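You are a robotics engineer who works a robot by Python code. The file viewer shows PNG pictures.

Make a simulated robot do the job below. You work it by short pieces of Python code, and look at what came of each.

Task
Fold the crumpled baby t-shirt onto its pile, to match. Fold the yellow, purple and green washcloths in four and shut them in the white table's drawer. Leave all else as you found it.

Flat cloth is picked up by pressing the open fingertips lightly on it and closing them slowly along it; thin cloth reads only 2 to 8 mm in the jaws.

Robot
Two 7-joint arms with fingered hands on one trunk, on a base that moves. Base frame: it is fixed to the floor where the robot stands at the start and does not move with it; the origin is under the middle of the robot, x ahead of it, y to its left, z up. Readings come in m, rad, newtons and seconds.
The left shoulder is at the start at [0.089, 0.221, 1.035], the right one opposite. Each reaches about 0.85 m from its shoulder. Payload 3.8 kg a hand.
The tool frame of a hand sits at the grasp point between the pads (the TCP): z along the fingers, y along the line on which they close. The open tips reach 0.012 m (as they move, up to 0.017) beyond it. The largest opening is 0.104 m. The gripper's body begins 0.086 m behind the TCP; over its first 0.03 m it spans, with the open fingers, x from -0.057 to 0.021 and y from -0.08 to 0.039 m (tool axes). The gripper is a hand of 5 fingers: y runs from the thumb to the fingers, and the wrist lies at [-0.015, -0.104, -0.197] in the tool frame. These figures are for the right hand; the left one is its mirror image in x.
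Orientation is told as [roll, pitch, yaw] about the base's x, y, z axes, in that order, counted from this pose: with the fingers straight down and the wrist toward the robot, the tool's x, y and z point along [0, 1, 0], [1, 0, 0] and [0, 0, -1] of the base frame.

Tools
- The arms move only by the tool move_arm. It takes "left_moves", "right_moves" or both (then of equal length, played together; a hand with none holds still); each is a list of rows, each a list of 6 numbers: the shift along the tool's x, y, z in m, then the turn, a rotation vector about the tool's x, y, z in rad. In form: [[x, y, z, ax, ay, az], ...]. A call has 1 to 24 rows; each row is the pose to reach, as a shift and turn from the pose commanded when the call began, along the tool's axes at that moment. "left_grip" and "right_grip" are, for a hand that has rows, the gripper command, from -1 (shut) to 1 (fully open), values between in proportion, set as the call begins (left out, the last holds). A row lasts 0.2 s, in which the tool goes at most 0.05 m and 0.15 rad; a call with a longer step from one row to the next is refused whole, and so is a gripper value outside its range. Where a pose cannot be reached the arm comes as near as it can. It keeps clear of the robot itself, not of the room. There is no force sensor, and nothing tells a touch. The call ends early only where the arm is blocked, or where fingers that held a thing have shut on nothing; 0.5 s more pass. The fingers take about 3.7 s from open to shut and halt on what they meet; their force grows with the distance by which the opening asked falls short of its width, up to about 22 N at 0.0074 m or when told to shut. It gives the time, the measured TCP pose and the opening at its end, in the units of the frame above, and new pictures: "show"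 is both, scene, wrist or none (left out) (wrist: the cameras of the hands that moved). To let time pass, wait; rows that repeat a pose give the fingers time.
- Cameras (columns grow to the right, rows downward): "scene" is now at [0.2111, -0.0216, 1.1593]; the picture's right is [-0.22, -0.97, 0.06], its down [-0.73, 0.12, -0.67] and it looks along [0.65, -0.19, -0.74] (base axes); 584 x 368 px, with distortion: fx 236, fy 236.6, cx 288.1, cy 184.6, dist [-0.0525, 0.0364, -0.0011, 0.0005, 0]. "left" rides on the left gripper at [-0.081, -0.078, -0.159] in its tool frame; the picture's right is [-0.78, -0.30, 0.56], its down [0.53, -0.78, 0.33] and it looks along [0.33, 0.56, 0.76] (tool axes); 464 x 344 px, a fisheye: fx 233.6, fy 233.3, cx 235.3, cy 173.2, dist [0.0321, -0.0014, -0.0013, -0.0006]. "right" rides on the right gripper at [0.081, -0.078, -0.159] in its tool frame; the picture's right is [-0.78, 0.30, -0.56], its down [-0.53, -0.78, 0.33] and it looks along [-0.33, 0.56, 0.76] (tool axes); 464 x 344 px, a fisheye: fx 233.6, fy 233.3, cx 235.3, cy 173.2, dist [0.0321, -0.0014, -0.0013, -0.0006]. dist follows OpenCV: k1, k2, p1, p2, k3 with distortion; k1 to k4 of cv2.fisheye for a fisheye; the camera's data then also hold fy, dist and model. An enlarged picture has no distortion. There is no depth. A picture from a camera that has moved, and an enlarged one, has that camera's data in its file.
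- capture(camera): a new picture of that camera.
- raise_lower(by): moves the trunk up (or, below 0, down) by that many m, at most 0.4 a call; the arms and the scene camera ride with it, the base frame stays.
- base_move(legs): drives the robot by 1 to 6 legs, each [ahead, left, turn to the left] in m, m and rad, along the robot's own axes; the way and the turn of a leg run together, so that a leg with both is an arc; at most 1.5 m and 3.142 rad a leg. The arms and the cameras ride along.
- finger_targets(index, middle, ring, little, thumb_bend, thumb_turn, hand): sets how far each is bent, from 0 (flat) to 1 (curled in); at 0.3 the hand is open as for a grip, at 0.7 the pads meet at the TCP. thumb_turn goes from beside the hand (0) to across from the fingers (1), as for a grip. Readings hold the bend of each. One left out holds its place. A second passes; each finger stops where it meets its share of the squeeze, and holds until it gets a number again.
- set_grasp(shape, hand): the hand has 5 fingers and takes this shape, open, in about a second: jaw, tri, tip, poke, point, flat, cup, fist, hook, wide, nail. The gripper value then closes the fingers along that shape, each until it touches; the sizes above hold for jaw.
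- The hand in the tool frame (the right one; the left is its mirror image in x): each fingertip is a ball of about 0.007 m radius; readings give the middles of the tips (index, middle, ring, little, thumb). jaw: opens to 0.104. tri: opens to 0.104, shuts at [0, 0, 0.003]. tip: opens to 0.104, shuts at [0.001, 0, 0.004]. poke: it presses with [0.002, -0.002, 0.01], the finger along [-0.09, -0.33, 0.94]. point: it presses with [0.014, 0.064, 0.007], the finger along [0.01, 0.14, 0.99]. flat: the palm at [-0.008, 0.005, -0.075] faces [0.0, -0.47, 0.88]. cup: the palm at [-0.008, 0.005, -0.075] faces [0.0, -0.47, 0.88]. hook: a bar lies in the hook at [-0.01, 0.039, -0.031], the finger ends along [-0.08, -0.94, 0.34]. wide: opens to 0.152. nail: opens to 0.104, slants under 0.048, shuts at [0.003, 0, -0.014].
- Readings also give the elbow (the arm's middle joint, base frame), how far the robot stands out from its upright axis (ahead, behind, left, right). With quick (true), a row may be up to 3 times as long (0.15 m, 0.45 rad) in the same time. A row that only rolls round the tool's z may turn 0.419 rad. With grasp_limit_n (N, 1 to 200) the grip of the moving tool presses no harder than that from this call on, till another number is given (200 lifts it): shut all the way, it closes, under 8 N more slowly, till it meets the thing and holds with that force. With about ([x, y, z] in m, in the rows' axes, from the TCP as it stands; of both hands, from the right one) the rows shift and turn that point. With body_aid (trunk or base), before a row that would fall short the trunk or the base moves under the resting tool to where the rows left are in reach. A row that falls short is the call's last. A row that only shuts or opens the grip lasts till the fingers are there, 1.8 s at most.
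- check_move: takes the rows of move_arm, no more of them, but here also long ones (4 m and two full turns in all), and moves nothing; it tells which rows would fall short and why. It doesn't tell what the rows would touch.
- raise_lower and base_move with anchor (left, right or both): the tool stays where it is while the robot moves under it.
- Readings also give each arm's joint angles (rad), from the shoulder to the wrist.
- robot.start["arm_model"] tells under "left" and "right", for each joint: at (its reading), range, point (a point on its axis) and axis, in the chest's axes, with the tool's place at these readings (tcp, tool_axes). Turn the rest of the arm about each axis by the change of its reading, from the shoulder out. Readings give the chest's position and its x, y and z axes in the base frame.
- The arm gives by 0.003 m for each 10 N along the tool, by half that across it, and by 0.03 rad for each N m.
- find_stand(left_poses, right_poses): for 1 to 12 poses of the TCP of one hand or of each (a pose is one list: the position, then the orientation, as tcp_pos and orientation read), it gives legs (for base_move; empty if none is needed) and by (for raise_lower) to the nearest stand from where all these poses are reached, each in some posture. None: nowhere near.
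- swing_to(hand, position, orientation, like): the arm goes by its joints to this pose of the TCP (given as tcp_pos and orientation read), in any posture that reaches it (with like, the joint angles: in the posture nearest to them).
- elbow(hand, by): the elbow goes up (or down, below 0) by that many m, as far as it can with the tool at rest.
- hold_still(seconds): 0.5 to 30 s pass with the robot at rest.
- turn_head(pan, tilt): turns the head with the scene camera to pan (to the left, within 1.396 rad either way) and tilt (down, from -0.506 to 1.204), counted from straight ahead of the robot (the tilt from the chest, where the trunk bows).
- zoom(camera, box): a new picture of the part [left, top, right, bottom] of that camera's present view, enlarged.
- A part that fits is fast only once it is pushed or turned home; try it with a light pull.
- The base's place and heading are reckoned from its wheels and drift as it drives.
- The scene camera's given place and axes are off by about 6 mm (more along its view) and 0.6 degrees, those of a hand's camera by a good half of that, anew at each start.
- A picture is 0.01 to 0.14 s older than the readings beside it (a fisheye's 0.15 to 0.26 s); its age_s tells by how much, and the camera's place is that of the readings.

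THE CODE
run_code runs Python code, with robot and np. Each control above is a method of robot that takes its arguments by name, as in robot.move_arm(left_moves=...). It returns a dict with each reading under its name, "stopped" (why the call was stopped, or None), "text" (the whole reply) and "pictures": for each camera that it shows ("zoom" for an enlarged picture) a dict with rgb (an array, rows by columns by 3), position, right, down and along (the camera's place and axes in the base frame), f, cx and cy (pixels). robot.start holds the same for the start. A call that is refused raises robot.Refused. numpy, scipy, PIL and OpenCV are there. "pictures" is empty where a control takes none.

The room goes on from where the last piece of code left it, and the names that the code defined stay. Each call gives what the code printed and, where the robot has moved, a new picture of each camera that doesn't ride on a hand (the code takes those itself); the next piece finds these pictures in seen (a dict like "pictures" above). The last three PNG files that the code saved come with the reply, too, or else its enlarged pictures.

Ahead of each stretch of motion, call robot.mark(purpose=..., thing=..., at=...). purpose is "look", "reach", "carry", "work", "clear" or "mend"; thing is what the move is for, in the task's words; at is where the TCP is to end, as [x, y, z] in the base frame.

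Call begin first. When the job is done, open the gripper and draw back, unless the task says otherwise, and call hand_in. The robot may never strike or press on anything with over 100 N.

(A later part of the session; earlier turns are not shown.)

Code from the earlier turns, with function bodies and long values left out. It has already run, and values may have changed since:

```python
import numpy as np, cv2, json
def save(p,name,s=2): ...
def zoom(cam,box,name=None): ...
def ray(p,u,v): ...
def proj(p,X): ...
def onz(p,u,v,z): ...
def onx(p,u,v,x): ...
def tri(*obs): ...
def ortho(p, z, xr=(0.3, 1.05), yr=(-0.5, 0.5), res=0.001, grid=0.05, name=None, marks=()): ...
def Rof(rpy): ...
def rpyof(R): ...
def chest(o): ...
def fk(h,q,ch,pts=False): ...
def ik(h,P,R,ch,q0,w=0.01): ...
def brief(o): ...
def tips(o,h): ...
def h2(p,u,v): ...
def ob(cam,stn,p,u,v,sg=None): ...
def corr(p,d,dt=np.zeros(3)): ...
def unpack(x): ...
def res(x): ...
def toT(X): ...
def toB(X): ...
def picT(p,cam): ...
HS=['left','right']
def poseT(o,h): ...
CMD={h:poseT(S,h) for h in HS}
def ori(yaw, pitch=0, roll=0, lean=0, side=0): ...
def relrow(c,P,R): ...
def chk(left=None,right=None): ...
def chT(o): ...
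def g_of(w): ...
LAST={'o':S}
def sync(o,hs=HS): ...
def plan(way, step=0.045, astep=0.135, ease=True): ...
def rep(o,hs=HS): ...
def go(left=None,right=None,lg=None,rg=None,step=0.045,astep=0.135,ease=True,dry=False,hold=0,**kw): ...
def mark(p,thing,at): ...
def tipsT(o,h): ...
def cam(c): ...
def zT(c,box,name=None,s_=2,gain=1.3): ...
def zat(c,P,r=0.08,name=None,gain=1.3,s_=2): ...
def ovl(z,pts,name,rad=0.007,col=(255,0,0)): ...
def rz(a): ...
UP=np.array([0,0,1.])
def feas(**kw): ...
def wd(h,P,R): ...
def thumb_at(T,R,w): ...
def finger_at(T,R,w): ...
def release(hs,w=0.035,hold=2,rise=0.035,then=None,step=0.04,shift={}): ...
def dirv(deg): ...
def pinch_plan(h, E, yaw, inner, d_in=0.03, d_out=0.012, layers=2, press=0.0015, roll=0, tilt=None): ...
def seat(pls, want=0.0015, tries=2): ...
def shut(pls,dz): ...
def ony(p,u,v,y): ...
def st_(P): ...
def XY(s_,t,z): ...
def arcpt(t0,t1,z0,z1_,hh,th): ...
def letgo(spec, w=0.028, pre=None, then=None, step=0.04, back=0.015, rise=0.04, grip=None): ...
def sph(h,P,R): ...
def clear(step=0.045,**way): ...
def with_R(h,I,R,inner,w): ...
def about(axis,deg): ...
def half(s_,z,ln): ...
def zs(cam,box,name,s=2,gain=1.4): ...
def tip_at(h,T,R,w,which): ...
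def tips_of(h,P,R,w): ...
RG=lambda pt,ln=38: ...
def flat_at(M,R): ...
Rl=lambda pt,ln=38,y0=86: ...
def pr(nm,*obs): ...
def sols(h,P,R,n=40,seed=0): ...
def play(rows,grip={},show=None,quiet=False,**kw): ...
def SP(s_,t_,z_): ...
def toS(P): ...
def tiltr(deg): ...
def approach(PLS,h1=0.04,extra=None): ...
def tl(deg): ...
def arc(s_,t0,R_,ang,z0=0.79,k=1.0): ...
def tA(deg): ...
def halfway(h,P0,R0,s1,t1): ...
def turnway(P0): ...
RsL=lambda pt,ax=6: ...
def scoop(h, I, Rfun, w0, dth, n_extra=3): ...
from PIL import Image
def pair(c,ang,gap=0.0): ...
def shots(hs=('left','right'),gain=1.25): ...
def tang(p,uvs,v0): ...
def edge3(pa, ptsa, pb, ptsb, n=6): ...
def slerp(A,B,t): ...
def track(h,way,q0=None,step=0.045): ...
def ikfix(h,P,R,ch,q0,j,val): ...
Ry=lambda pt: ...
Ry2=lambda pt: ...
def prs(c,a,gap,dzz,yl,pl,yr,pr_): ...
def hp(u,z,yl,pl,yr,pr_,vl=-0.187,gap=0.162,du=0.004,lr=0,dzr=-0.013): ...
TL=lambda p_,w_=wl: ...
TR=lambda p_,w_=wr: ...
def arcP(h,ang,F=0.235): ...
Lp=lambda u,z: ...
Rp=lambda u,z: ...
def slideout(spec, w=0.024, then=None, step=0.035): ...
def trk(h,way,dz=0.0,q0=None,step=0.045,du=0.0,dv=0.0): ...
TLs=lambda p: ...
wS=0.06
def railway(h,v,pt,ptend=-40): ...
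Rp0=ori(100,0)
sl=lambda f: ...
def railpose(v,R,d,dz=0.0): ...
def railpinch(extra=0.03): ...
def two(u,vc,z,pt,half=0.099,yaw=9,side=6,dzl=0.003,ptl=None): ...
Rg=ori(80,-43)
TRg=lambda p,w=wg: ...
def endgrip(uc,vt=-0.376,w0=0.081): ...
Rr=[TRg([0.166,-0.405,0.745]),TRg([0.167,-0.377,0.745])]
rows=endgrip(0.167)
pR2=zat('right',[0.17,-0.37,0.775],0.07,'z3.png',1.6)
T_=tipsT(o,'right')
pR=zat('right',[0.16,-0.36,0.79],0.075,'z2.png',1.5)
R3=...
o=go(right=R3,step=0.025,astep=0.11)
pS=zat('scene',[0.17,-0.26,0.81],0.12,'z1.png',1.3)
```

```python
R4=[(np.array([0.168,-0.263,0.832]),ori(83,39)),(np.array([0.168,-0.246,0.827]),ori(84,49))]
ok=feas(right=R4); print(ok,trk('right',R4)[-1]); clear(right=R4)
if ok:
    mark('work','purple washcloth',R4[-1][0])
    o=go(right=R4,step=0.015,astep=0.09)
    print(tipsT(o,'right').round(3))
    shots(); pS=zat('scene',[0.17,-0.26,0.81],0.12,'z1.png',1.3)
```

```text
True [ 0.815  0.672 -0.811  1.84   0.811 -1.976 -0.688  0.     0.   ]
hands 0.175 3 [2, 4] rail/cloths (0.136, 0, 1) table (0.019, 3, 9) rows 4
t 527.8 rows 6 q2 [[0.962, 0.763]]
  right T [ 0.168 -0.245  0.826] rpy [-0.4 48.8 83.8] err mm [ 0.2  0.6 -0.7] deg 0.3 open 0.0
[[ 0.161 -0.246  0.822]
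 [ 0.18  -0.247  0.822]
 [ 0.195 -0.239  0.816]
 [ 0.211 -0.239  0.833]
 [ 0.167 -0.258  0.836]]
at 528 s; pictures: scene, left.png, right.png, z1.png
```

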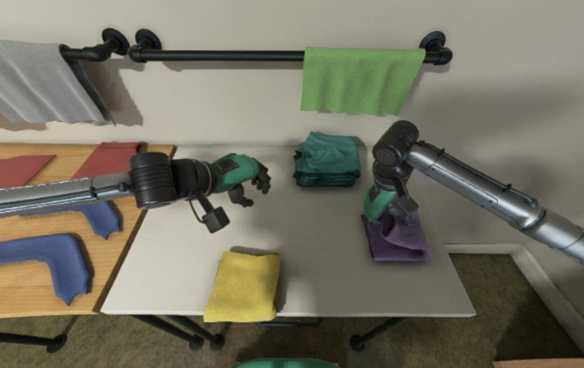

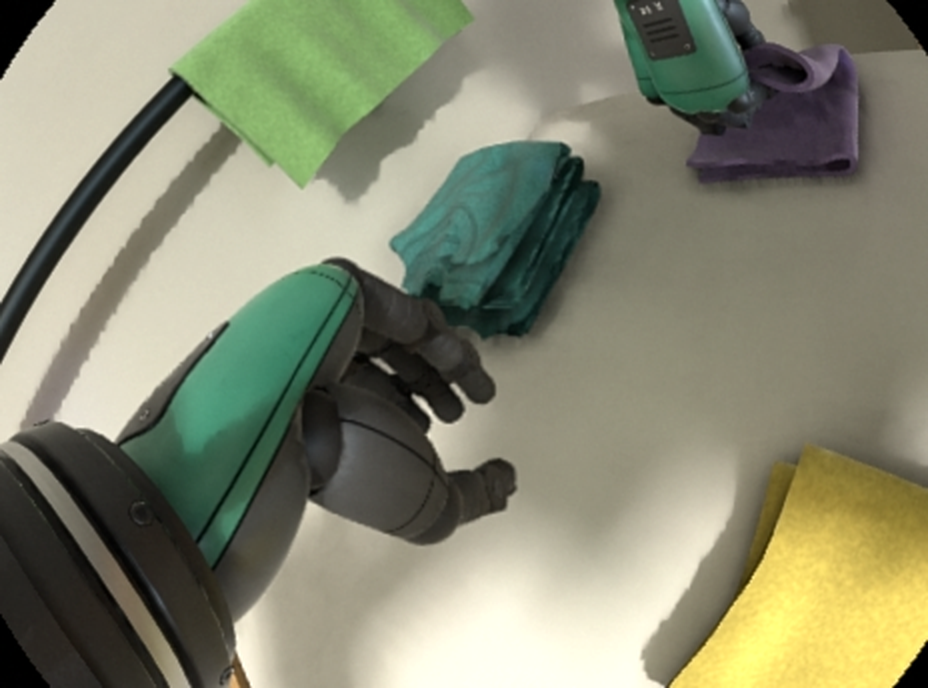

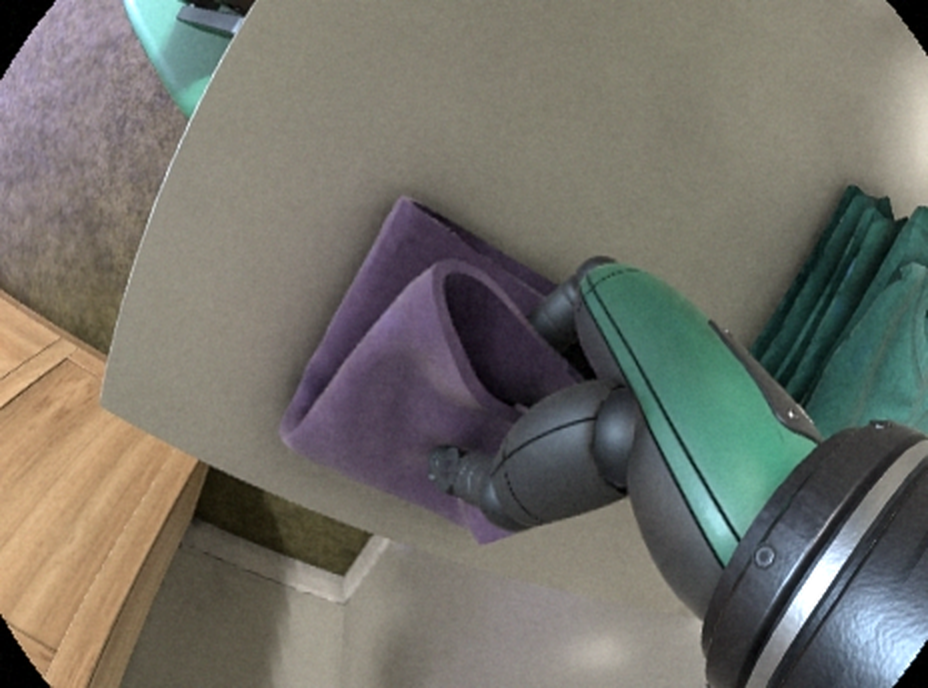

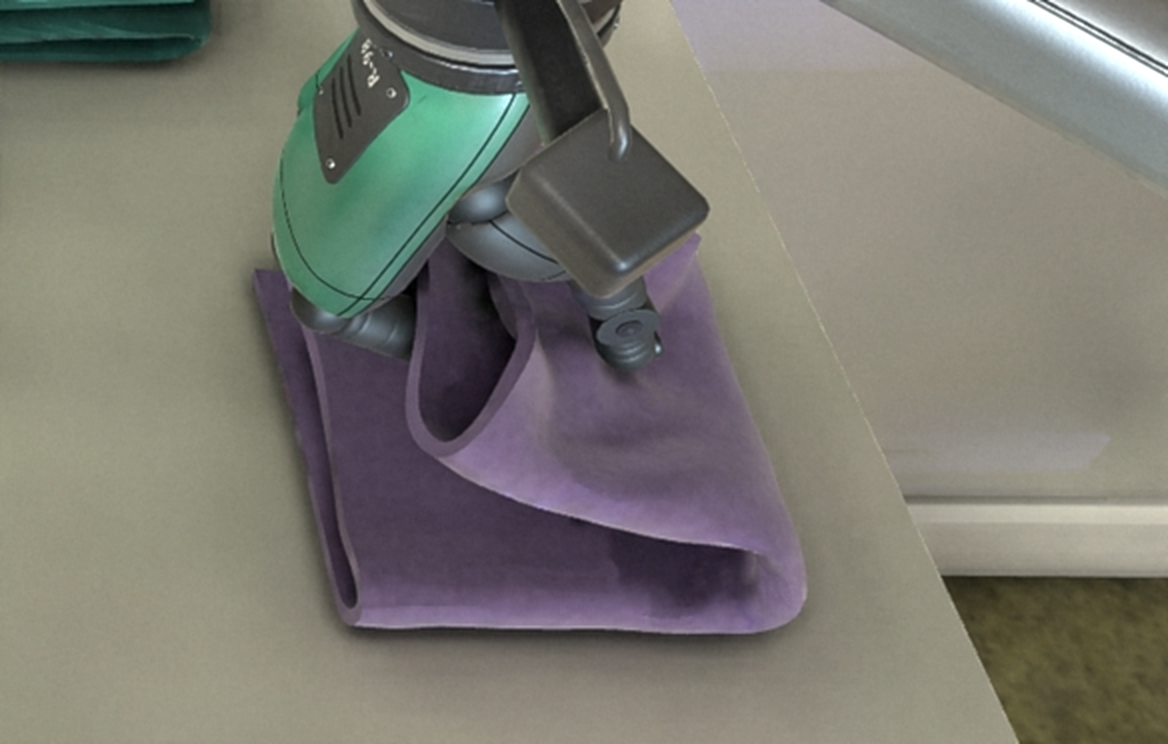

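```python
P,R=CMD['right']; y=R[:,1]; w=0.028
rows=[(P-y*min(w,0.0056*i+0.005)/2+y*0.0025+UP*(-0.001*i),R) for i in range(1,5)]; Q=rows[-1][0]
rows+=[(Q+np.array(d),ori(84,pt)) for d,pt in [((0,0.012,-0.003),49),((0,0.03,-0.004),48),((0,0.052,-0.003),47),((0,0.074,0.0),45),((0,0.092,0.008),42),((0,0.102,0.025),37),((0,0.10,0.048),30)]]
print(chk(right=rows)[:60]); clear(right=[rows[3],rows[-2]])
mark('clear','purple washcloth',rows[-1][0])
o=play({'right':rows},{'right':w})
shots(); pS=zat('scene',[0.17,-0.26,0.81],0.12,'z1.png',1.3)
```

```text
every row is in reach
right fingertips at the last pose, as 
hands 0.095 3 [1, 2] rail/cloths (0.136, 0, 1) table (0.032, 0, 9) rows 4
t 531.1 rows 11 q2 [[1.059, 0.717]]
  right T [ 0.167 -0.153  0.879] rpy [-0.1 30.  84.3] err mm [-0.2  0.2  0. ] deg 0.4 open 0.0276
at 531 s; pictures: scene, left.png, right.png, z1.png
```

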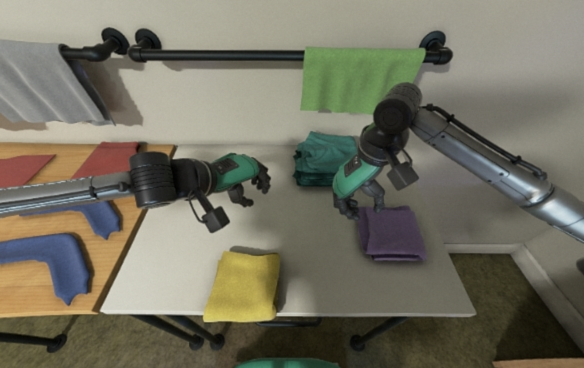

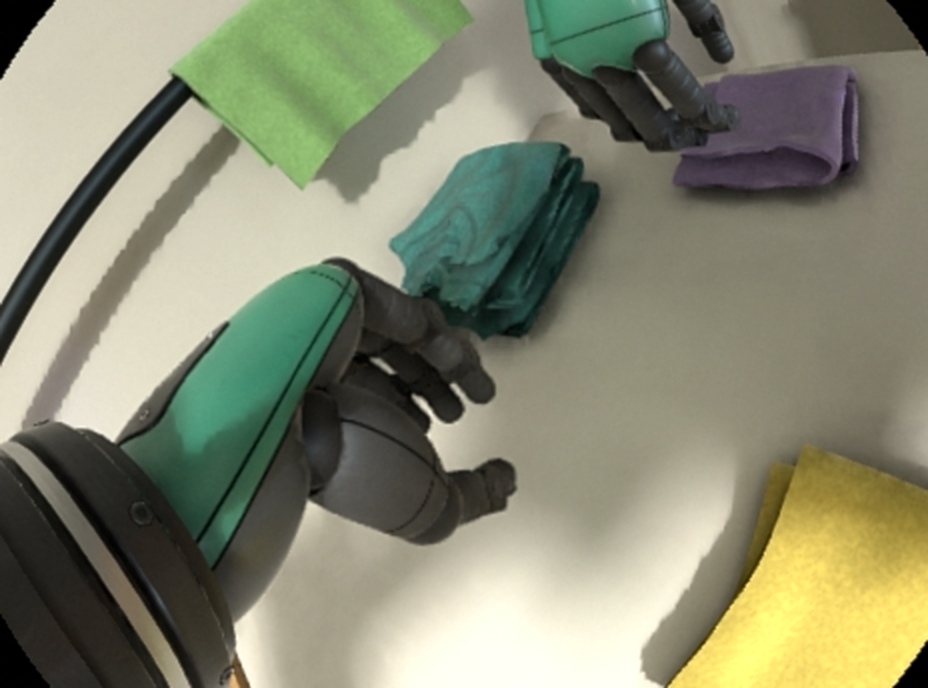

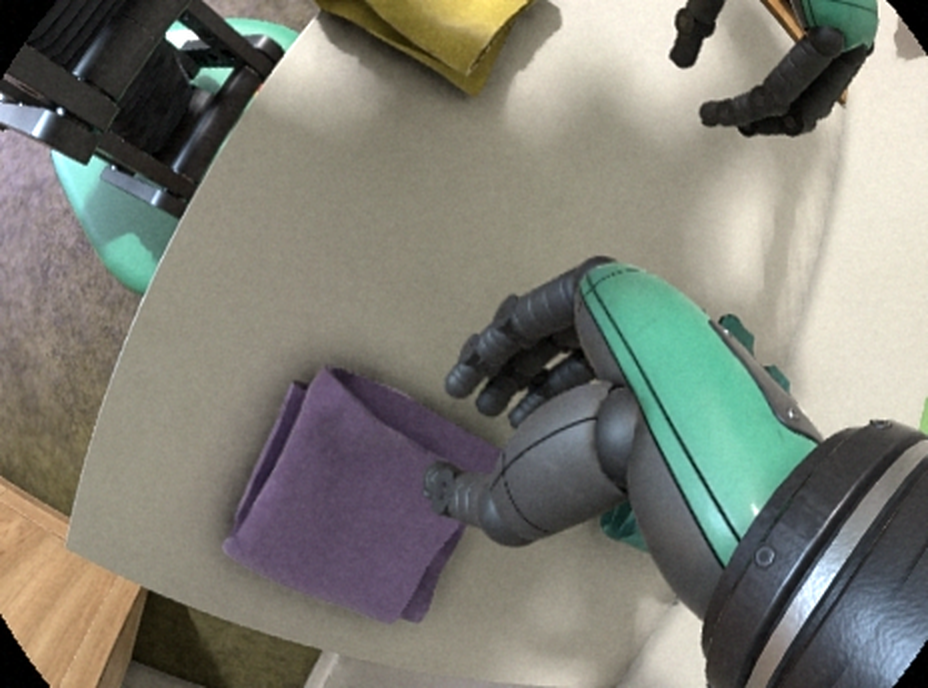

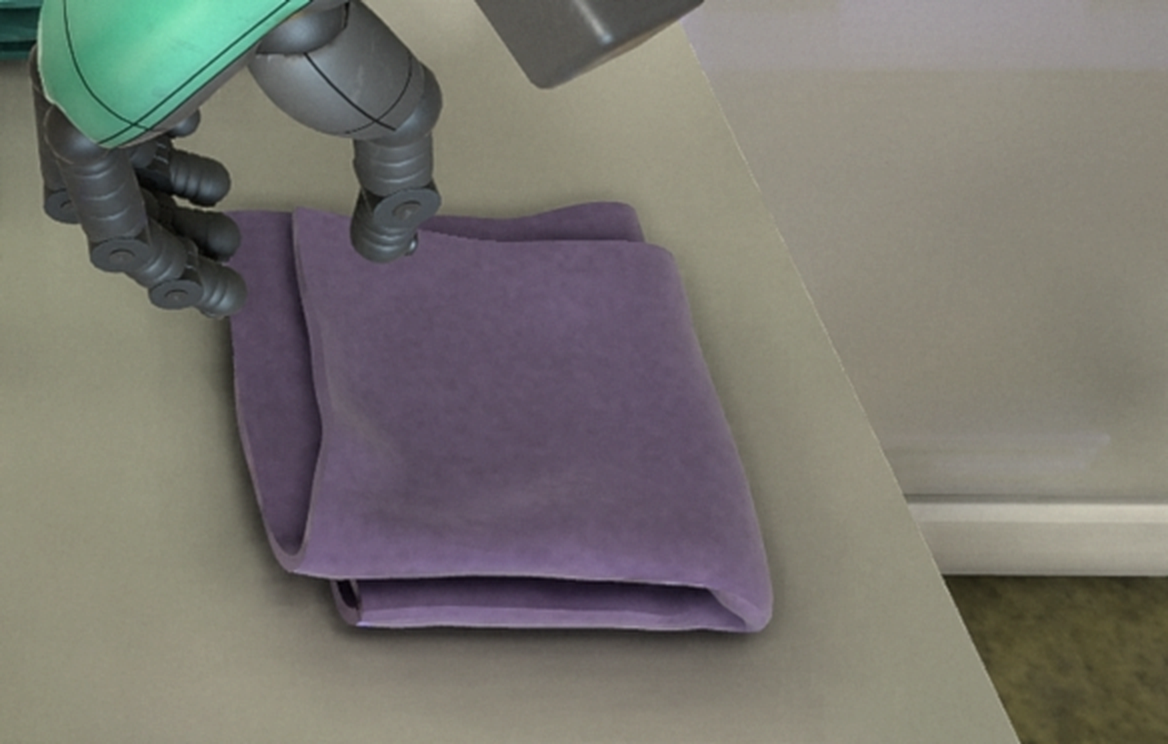

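```python
print([onz(pS,*q).round(3) for q in [(350,625,0.79),(290,570,0.80),(232,212,0.795),(295,208,0.803),(768,620,0.795),(635,205,0.795)]])
p=cam('scene'); print([onz(p,*q).round(3) for q in [(279,256,0.795),(276,318,0.795),(204,320,0.795),(223,252,0.8)]])
Rr=[(np.array([0.167,-0.21,0.868]),ori(95,14)),(np.array([0.166,-0.237,0.835]),Rp0),(np.array([0.166,-0.237,0.8045]),Rp0)]
L=[(np.array([0.235,0.075,0.96]),ori(-32,-20)),(np.array([0.26,0.07,1.04]),ori(-22,-26)),(np.array([0.27,0.065,1.08]),ori(-16,-30))]
print(feas(left=L,right=Rr)); clear(left=L,right=Rr); print(trk('left',L)[-1])
mark('reach','purple washcloth',Rr[-1][0])
o=go(left=L,right=Rr,rg=wS,step=0.035,astep=0.1)
print(tipsT(o,'right').round(3))
pR=zat('right',[0.17,-0.237,0.80],0.09,'z2.png',1.3)
```

```text
[array([ 0.101, -0.18 ,  0.79 ]), array([ 0.113, -0.163,  0.8  ]), array([ 0.238, -0.172,  0.795]), array([ 0.234, -0.19 ,  0.803]), array([ 0.101, -0.294,  0.795]), array([ 0.241, -0.304,  0.795])]
[array([0.108, 0.021, 0.795]), array([-0.012,  0.023,  0.795]), array([-0.016,  0.154,  0.795]), array([0.113, 0.141, 0.8  ])]
True
hands 0.127 0 [1, 2] rail/cloths (0.094, 5, 1) table (0.034, 6, 9) rows 7
[ 1.712  0.944 -1.411  2.255  0.616 -1.144  1.223  0.     0.   ]
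t 533.6 rows 9 q2 [[1.705, 0.946], [0.675, 1.018]]
  left T [0.27  0.066 1.077] rpy [ -0.1 -29.8 -15.9] err mm [ 0.4  1.2 -2.5] deg 0.2 open 0.0234
  right T [ 0.166 -0.236  0.806] rpy [ -0.2  -0.2 100.1] err mm [-0.4  0.7  1.1] deg 0.3 open 0.0596
[[ 0.153 -0.201  0.801]
 [ 0.17  -0.198  0.802]
 [ 0.186 -0.196  0.806]
 [ 0.2   -0.191  0.818]
 [ 0.173 -0.274  0.802]]
at 534 s; pictures: scene, z2.png
```

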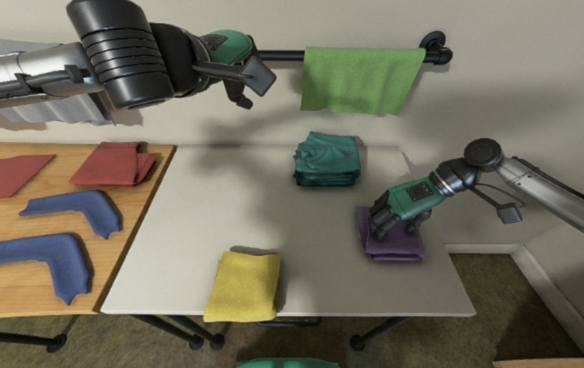

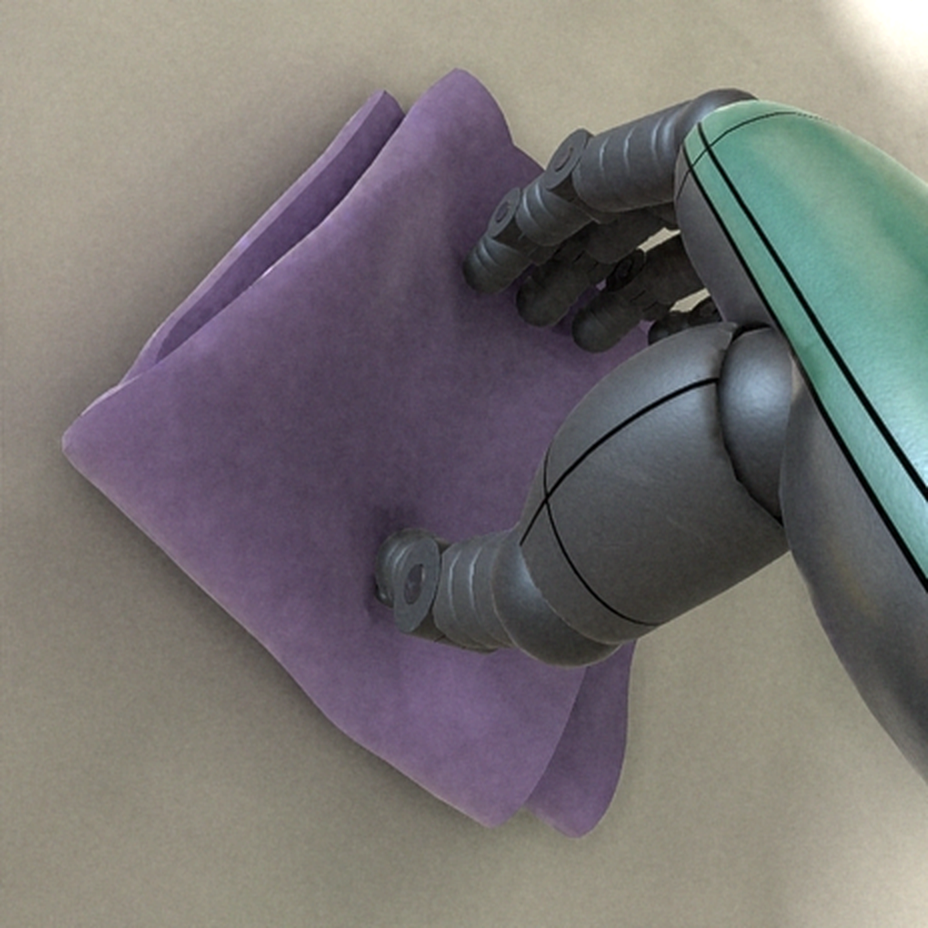

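```python
P0=np.array([0.166,-0.237,0.804]); P1=np.array([0.045,-0.064,0.804])
sl=lambda f:(P0+(P1-P0)*np.array([f**1.2,f,1]),ori(100-86*min(1,f/0.88),0))
Rr=[sl(0.25),sl(0.5),sl(0.88),sl(1.0)]; print(feas(right=Rr))
mark('carry','purple washcloth',P1)
o=go(right=Rr,step=0.025,astep=0.115)
RgR=ori(9,-48,side=6); RgL=ori(-9,-44,side=-6)
Rr=[(P1+np.array([0.002,0,0.02]),ori(14,0)),(np.array([0.12,-0.11,0.88]),ori(13,-6)),(np.array([0.25,-0.20,1.02]),ori(11,-22,side=3)),(np.array([0.32,-0.245,1.13]),ori(9,-40,side=6))]
L=[(np.array([0.275,0.06,1.085]),ori(-15,-31)),(np.array([0.285,0.04,1.095]),ori(-14,-33)),(np.array([0.30,-0.02,1.115]),ori(-11,-38,side=-4)),(np.array([0.32,-0.058,1.13]),ori(-9,-40,side=-6))]
print(feas(left=L,right=Rr)); clear(left=L,right=Rr)
for h,w in (('left',L),('right',Rr)):
    t=trk(h,w); print(h,t[:,7].max().round(4),t[:,8].max().round(3),'qmin',t[:,:7].min(0).round(2),'qmax',t[:,:7].max(0).round(2))
```

```text
['right hand would fall short: row 13 (row 13: joint 4 at its end (1 is at the shoulder); short by 0.011 m and 0.0 rad; the last pose is in reach with the trunk moved by 0.05 m; with body_aid the robot looks for a place from which the rows are in reach)']
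False
STOPPED None ['right hand out of reach, approached as far as the arm can: row 16 (row 16: joint 4 at its end (1 is at the shoulder); short by 0.012 m and 0.0 rad)']
  right T [ 0.056 -0.072  0.807] rpy [-0.3 -0.5 14.1] err mm [10.7 -8.3  2.7] deg 0.6 open 0.0602
Traceback (most recent call last):
  File "code294", line 5, in <module>
    o=go(right=Rr,step=0.025,astep=0.115)
  File "code19", line 52, in go
    return play(rows,{h:g for h,g in (('left',lg),('right',rg)) if g is not None},**kw)
  File "code120", line 14, in play
    print('STOPPED',o['stopped'],short); rep(o,hs); sync(o,hs); raise RuntimeError('stopped')
                                                                ^^^^^^^^^^^^^^^^^^^^^^^^^^^^^
RuntimeError: stopped
at 537 s; pictures: scene
```

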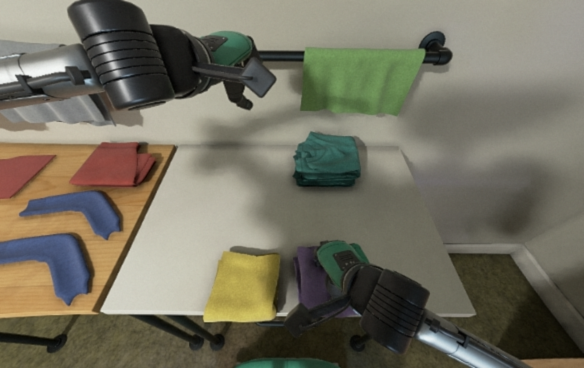

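```python
RgR=ori(9,-48,side=6); RgL=ori(-9,-44,side=-6)
P1=CMD['right'][0]
Rr=[(P1+np.array([0.006,0,0.018]),ori(14,4)),(np.array([0.16,-0.10,0.88]),ori(13,3)),(np.array([0.28,-0.19,1.02]),ori(11,-16,side=3)),(np.array([0.32,-0.245,1.13]),ori(9,-36,side=6))]
L=[(np.array([0.275,0.064,1.085]),ori(-15,-31)),(np.array([0.285,0.055,1.095]),ori(-14,-33)),(np.array([0.30,0.0,1.115]),ori(-11,-35,side=-4)),(np.array([0.32,-0.058,1.13]),ori(-9,-36,side=-6))]
ok=feas(left=L,right=Rr); clear(left=L,right=Rr)
for h,w in (('left',L),('right',Rr)):
    t=trk(h,w); print(h,t[:,7].max().round(4),t[:,8].max().round(3),'qmin',t[:,:7].min(0).round(2),'qmax',t[:,:7].max(0).round(2))
print(ok)
```

```text
hands 0.04 11 [5, 5] rail/cloths (0.061, 9, 9) table (0.05, 0, 9) rows 12
left 0.0 0.0 qmin [ 1.71  0.44 -1.41  1.9   0.43 -1.35  1.25] qmax [ 1.75  0.9  -1.4   2.22  0.57 -1.17  1.44]
right 0.0028 0.009 qmin [ 0.3   0.61 -0.84  2.13  0.16 -1.66  0.43] qmax [ 0.72  0.73 -0.07  2.49  0.67 -1.21  0.83]
True
at 537 s; pictures: scene
```

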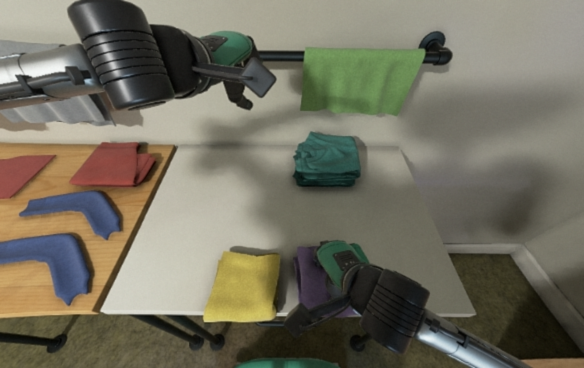

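```python
assert ok
mark('reach','green washcloth',[0.4186,-0.245,1.0814])
o=go(left=L,right=Rr,lg=0.046,rg=0.046,step=0.042)
def ring(p,name,vs):
    im=p['rgb'].copy()
    for a in np.radians(np.arange(0,360,15)):
        for v_,r_,c in vs:
            uv=proj(p,[0.4186+r_*np.cos(a),v_,1.0814+r_*np.sin(a)])[0]; cv2.circle(im,(int(uv[0]),int(uv[1])),2,c,-1)
    Image.fromarray(im).save(name)
pL=zat('left',[0.41,-0.275,1.04],0.10,'z3.png',1.1); pR=zat('right',[0.41,-0.03,1.04],0.10,'z2.png',1.1)
ring(pL,'z3.png',[(-0.275,0.0165,(255,0,0)),(-0.29,0.0105,(0,255,255))]); ring(pR,'z2.png',[(-0.03,0.0165,(255,0,0)),(-0.01,0.0105,(0,255,255))])
pS=zat('scene',[0.41,-0.15,1.04],0.12,'z1.png',1.1)
```

```text
t 540.5 rows 13 q2 [[1.747, 0.442], [0.707, 0.75]]
  left T [ 0.321 -0.056  1.126] rpy [ -7.5 -36.6  -4.5] err mm [ 0.6  1.5 -3.5] deg 0.1 open 0.0454
  right T [ 0.321 -0.246  1.123] rpy [  7.6 -36.    4.5] err mm [ 0.8 -0.9 -7.4] deg 0.7 open 0.0458
at 541 s; pictures: scene, z3.png, z2.png, z1.png
```

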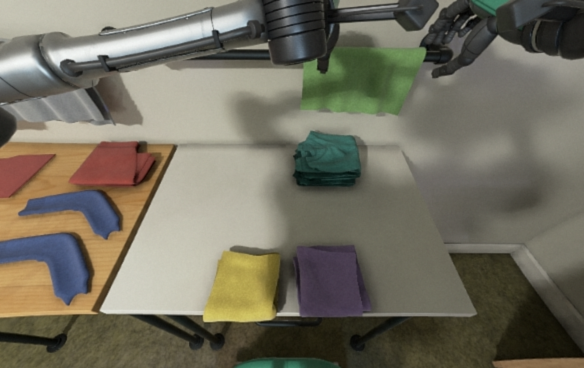

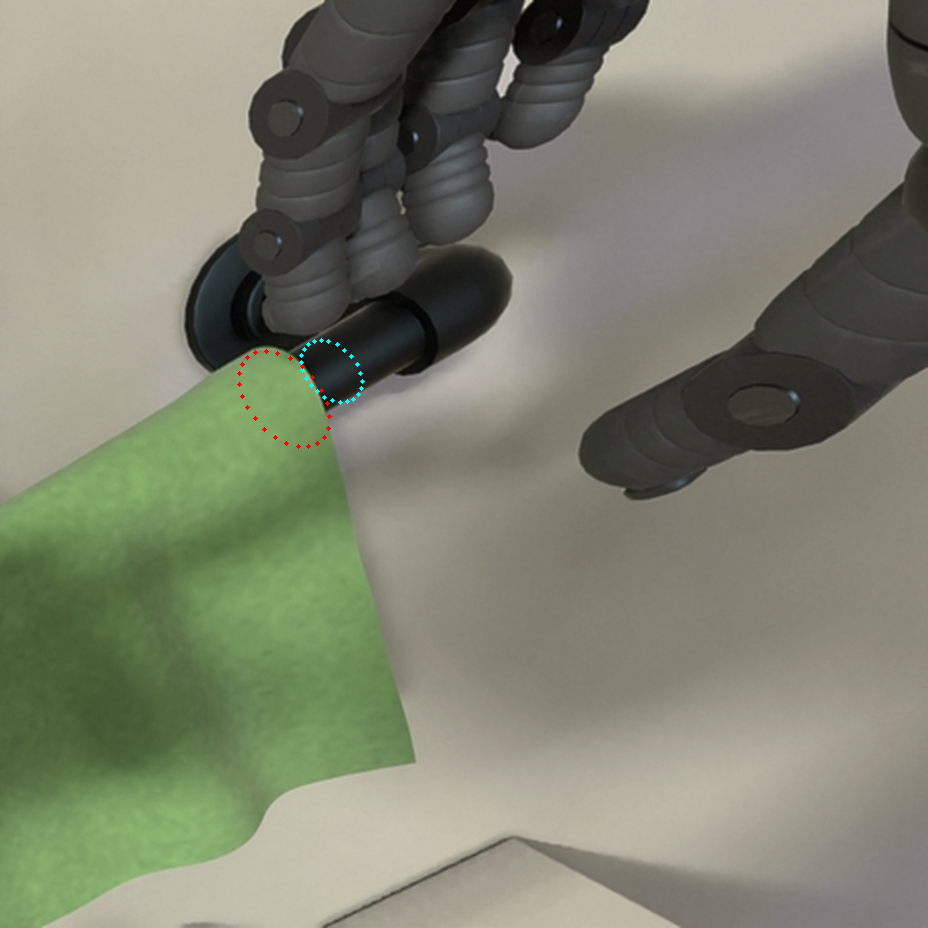

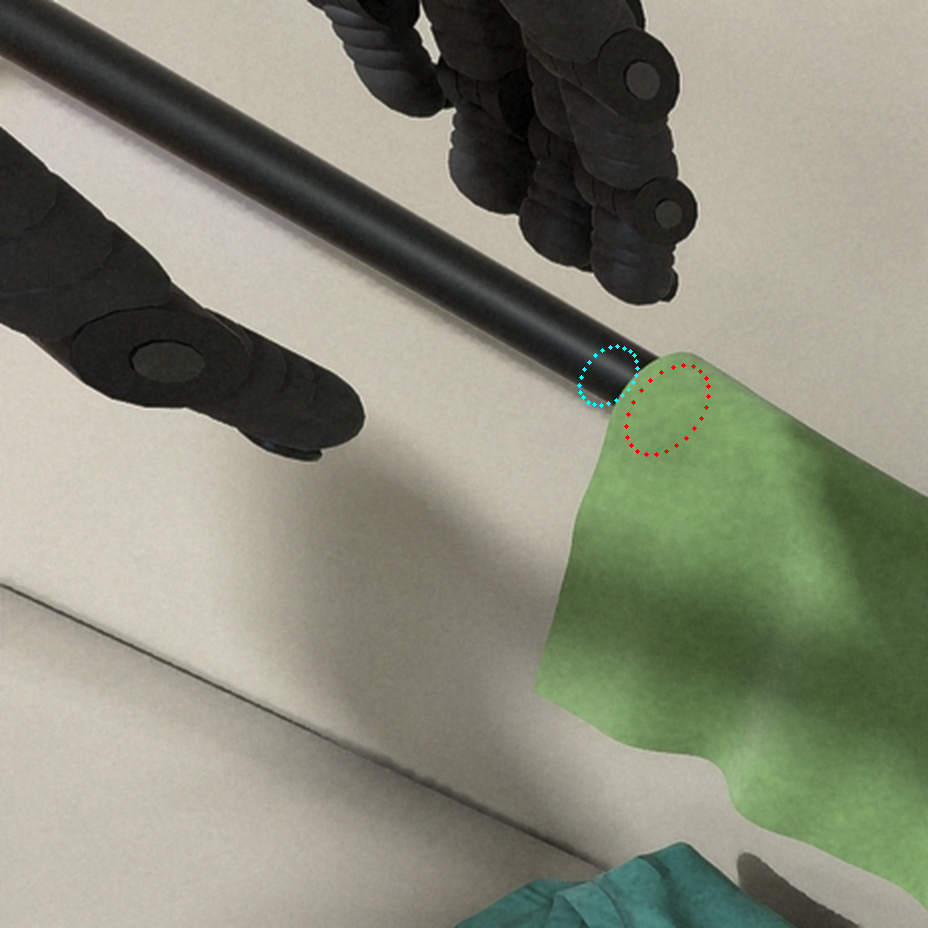

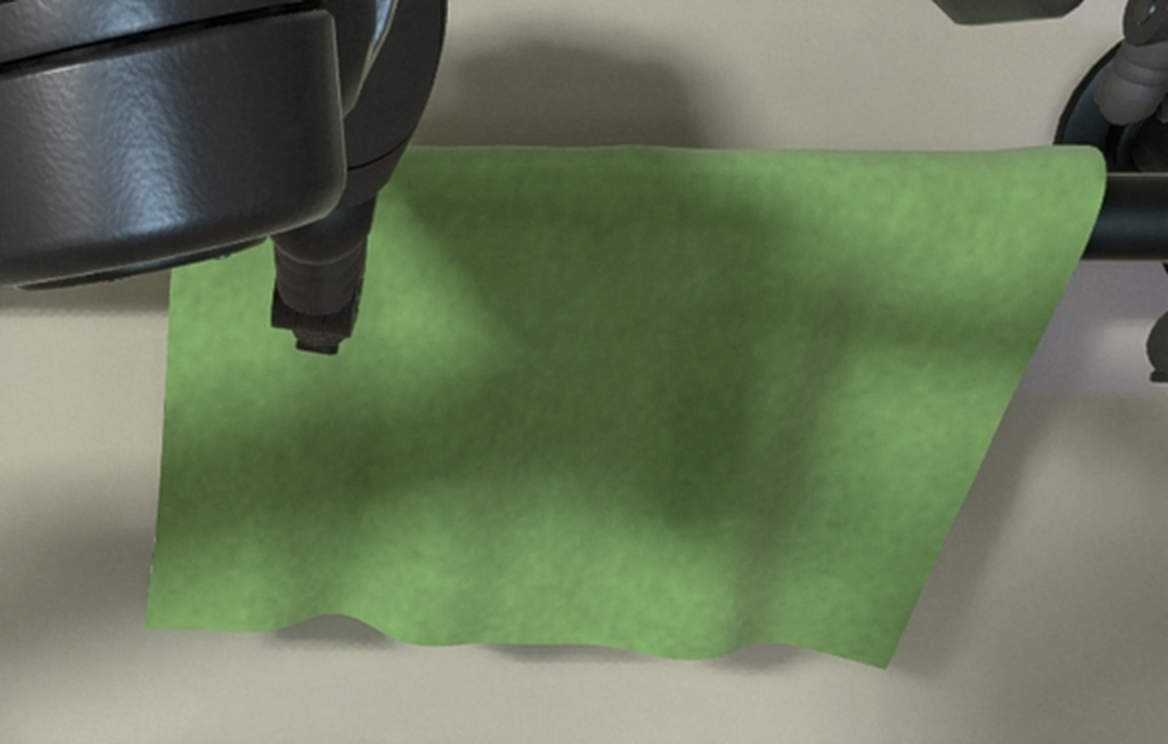

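```python
RgR=ori(11,-44,side=5); RgL=ori(-11,-34,side=-5)
L=[railpose(-0.056,RgL,0.06,0.003),railpose(-0.056,RgL,0.03,0.003),railpose(-0.056,RgL,0.003,0.003)]
Rr=[railpose(-0.243,RgR,0.06,0.003),railpose(-0.243,RgR,0.03,0.003),railpose(-0.243,RgR,0.003,0.002)]
ok=feas(left=L,right=Rr); clear(left=L,right=Rr); print(ok,trk('left',L)[-1],trk('right',Rr)[-1]); assert ok
mark('reach','green washcloth',Rr[-1][0])
o=go(left=L,right=Rr,step=0.022)
print(tipsT(o,'left').round(3)); print(tipsT(o,'right').round(3))
pL=zat('left',[0.42,-0.056,1.08],0.06,'z3.png',1.2); pR=zat('right',[0.42,-0.243,1.08],0.06,'z2.png',1.2); pS=zat('scene',[0.41,-0.15,1.06],0.12,'z1.png',1.1)
```

```text
hands 0.054 0 [5, 5] rail/cloths (-0.018, 3, 8) table (0.284, 3, 15) rows 4
True [ 1.69   0.355 -1.438  1.525  0.427 -1.034  1.307  0.     0.   ] [ 0.75   0.61  -0.203  1.803  0.577 -0.81   0.274  0.     0.   ]
t 542.4 rows 7 q2 [[1.684, 0.361], [0.735, 0.606]]
  left T [ 0.417 -0.054  1.084] rpy [ -6.1 -34.7  -7.7] err mm [ 0.5  1.3 -3.2] deg 0.2 open 0.0454
  right T [ 0.418 -0.244  1.076] rpy [  7.3 -44.1   5.9] err mm [ 1.1  0.1 -9. ] deg 0.7 open 0.0458
[[ 0.443 -0.064  1.098]
 [ 0.446 -0.048  1.096]
 [ 0.449 -0.03   1.099]
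 [ 0.445 -0.013  1.108]
 [ 0.394 -0.051  1.063]]
[[ 0.441 -0.234  1.095]
 [ 0.444 -0.251  1.094]
 [ 0.444 -0.269  1.094]
 [ 0.44  -0.285  1.104]
 [ 0.397 -0.245  1.053]]
at 544 s; pictures: scene, z3.png, z2.png, z1.png
```

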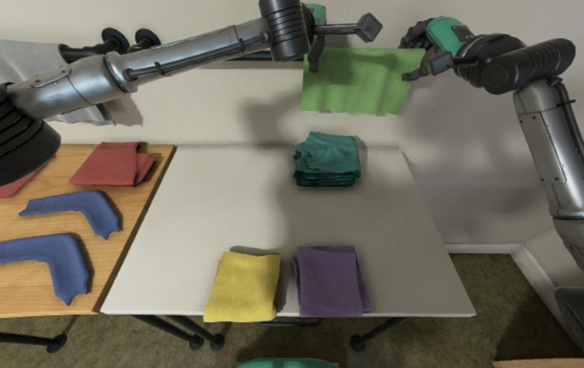

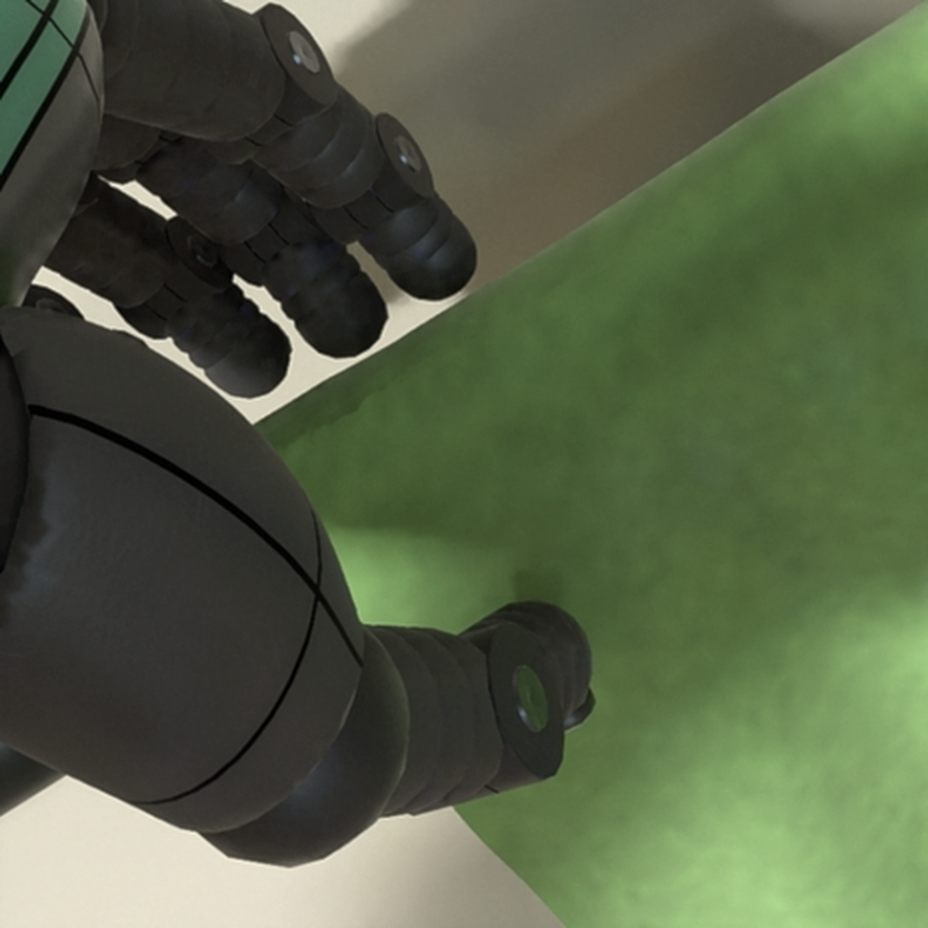

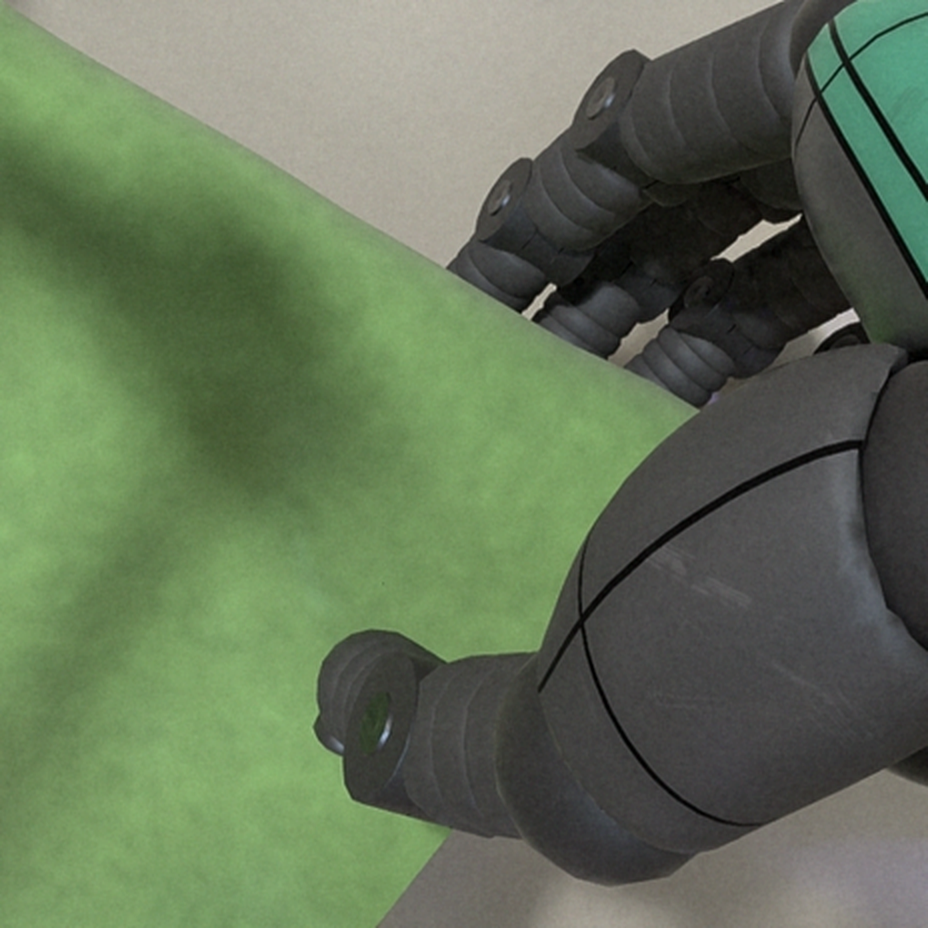

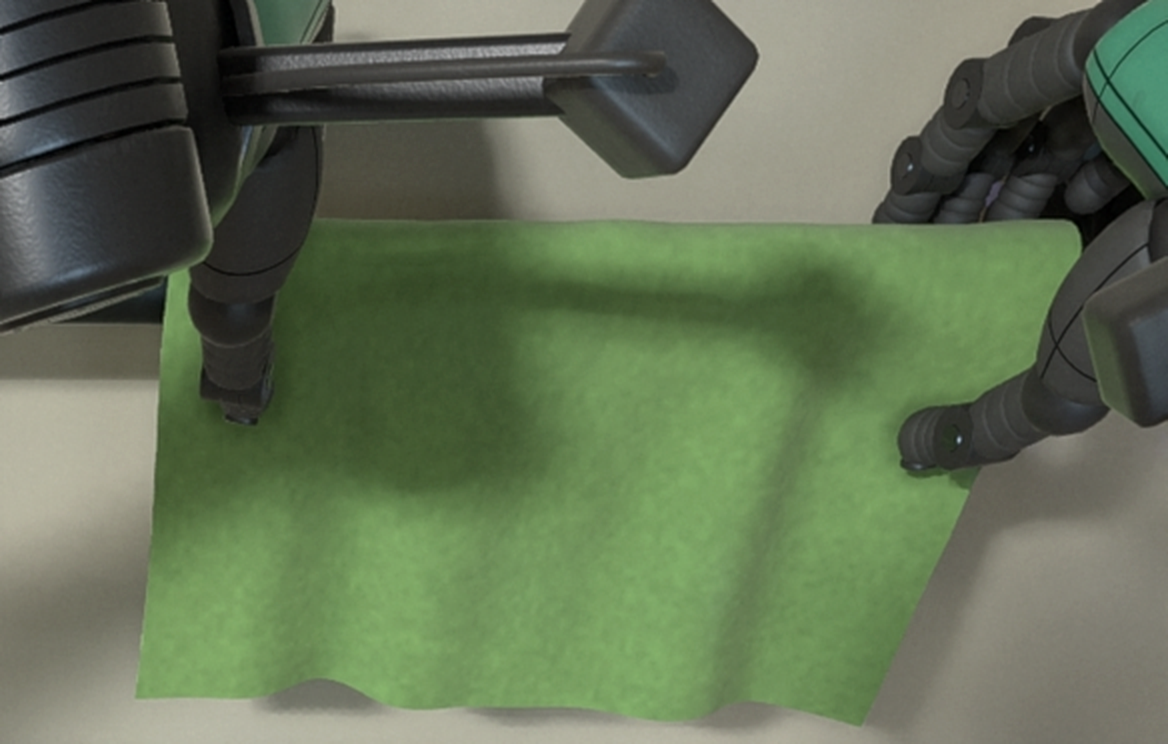

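```python
ds=[0.0,0.0,0.0,0.0,0.002,0.005,0.009,0.012,0.015,0.018,0.021,0.025,0.03]
up={'left':[0]*13,'right':[0.002,0.004,0.006]+[0.007]*10}
rows={h:[(CMD[h][0]-CMD[h][1][:,2]*d+UP*u_,CMD[h][1]) for d,u_ in zip(ds,up[h])] for h in HS}
mark('reach','green washcloth',rows['right'][-1][0])
try: o=play(rows,{h:0.0 for h in HS},grasp_limit_n=8)
except RuntimeError as e: print(e); o=LAST['o']
for h in HS:
    T_=tipsT(o,h); print(h,T_[[0,1,2,4]].round(3).ravel(),np.linalg.norm(T_[0]-T_[4]).round(4),np.linalg.norm(T_[1]-T_[4]).round(4),o[h+'_bend'])
pL=zat('left',[0.40,-0.056,1.10],0.06,'z3.png',1.2); pR=zat('right',[0.40,-0.243,1.10],0.06,'z2.png',1.2); pS=zat('scene',[0.41,-0.15,1.06],0.12,'z1.png',1.1)
```

```text
t 546.6 rows 13 q2 [[1.712, 0.394], [0.742, 0.648]]
  left T [ 0.401 -0.049  1.108] rpy [ -6.1 -34.7  -7.6] err mm [ 0.5  1.  -3.6] deg 0.2 open 0.0088
  right T [ 0.397 -0.25   1.105] rpy [  7.3 -44.1   5.9] err mm [ 1.2 -0.3 -8.8] deg 0.7 open 0.0111
left [ 0.41  -0.056  1.11   0.413 -0.04   1.109  0.415 -0.022  1.112  0.396 -0.05   1.103] 0.0169 0.0205 [0.67, 0.68, 0.68, 0.7, 0.67, 1.0]
right [ 0.405 -0.243  1.11   0.409 -0.259  1.109  0.41  -0.275  1.111  0.391 -0.249  1.098] 0.019 0.023 [0.69, 0.68, 0.68, 0.7, 0.66, 1.0]
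at 548 s; pictures: scene, z3.png, z2.png, z1.png
```

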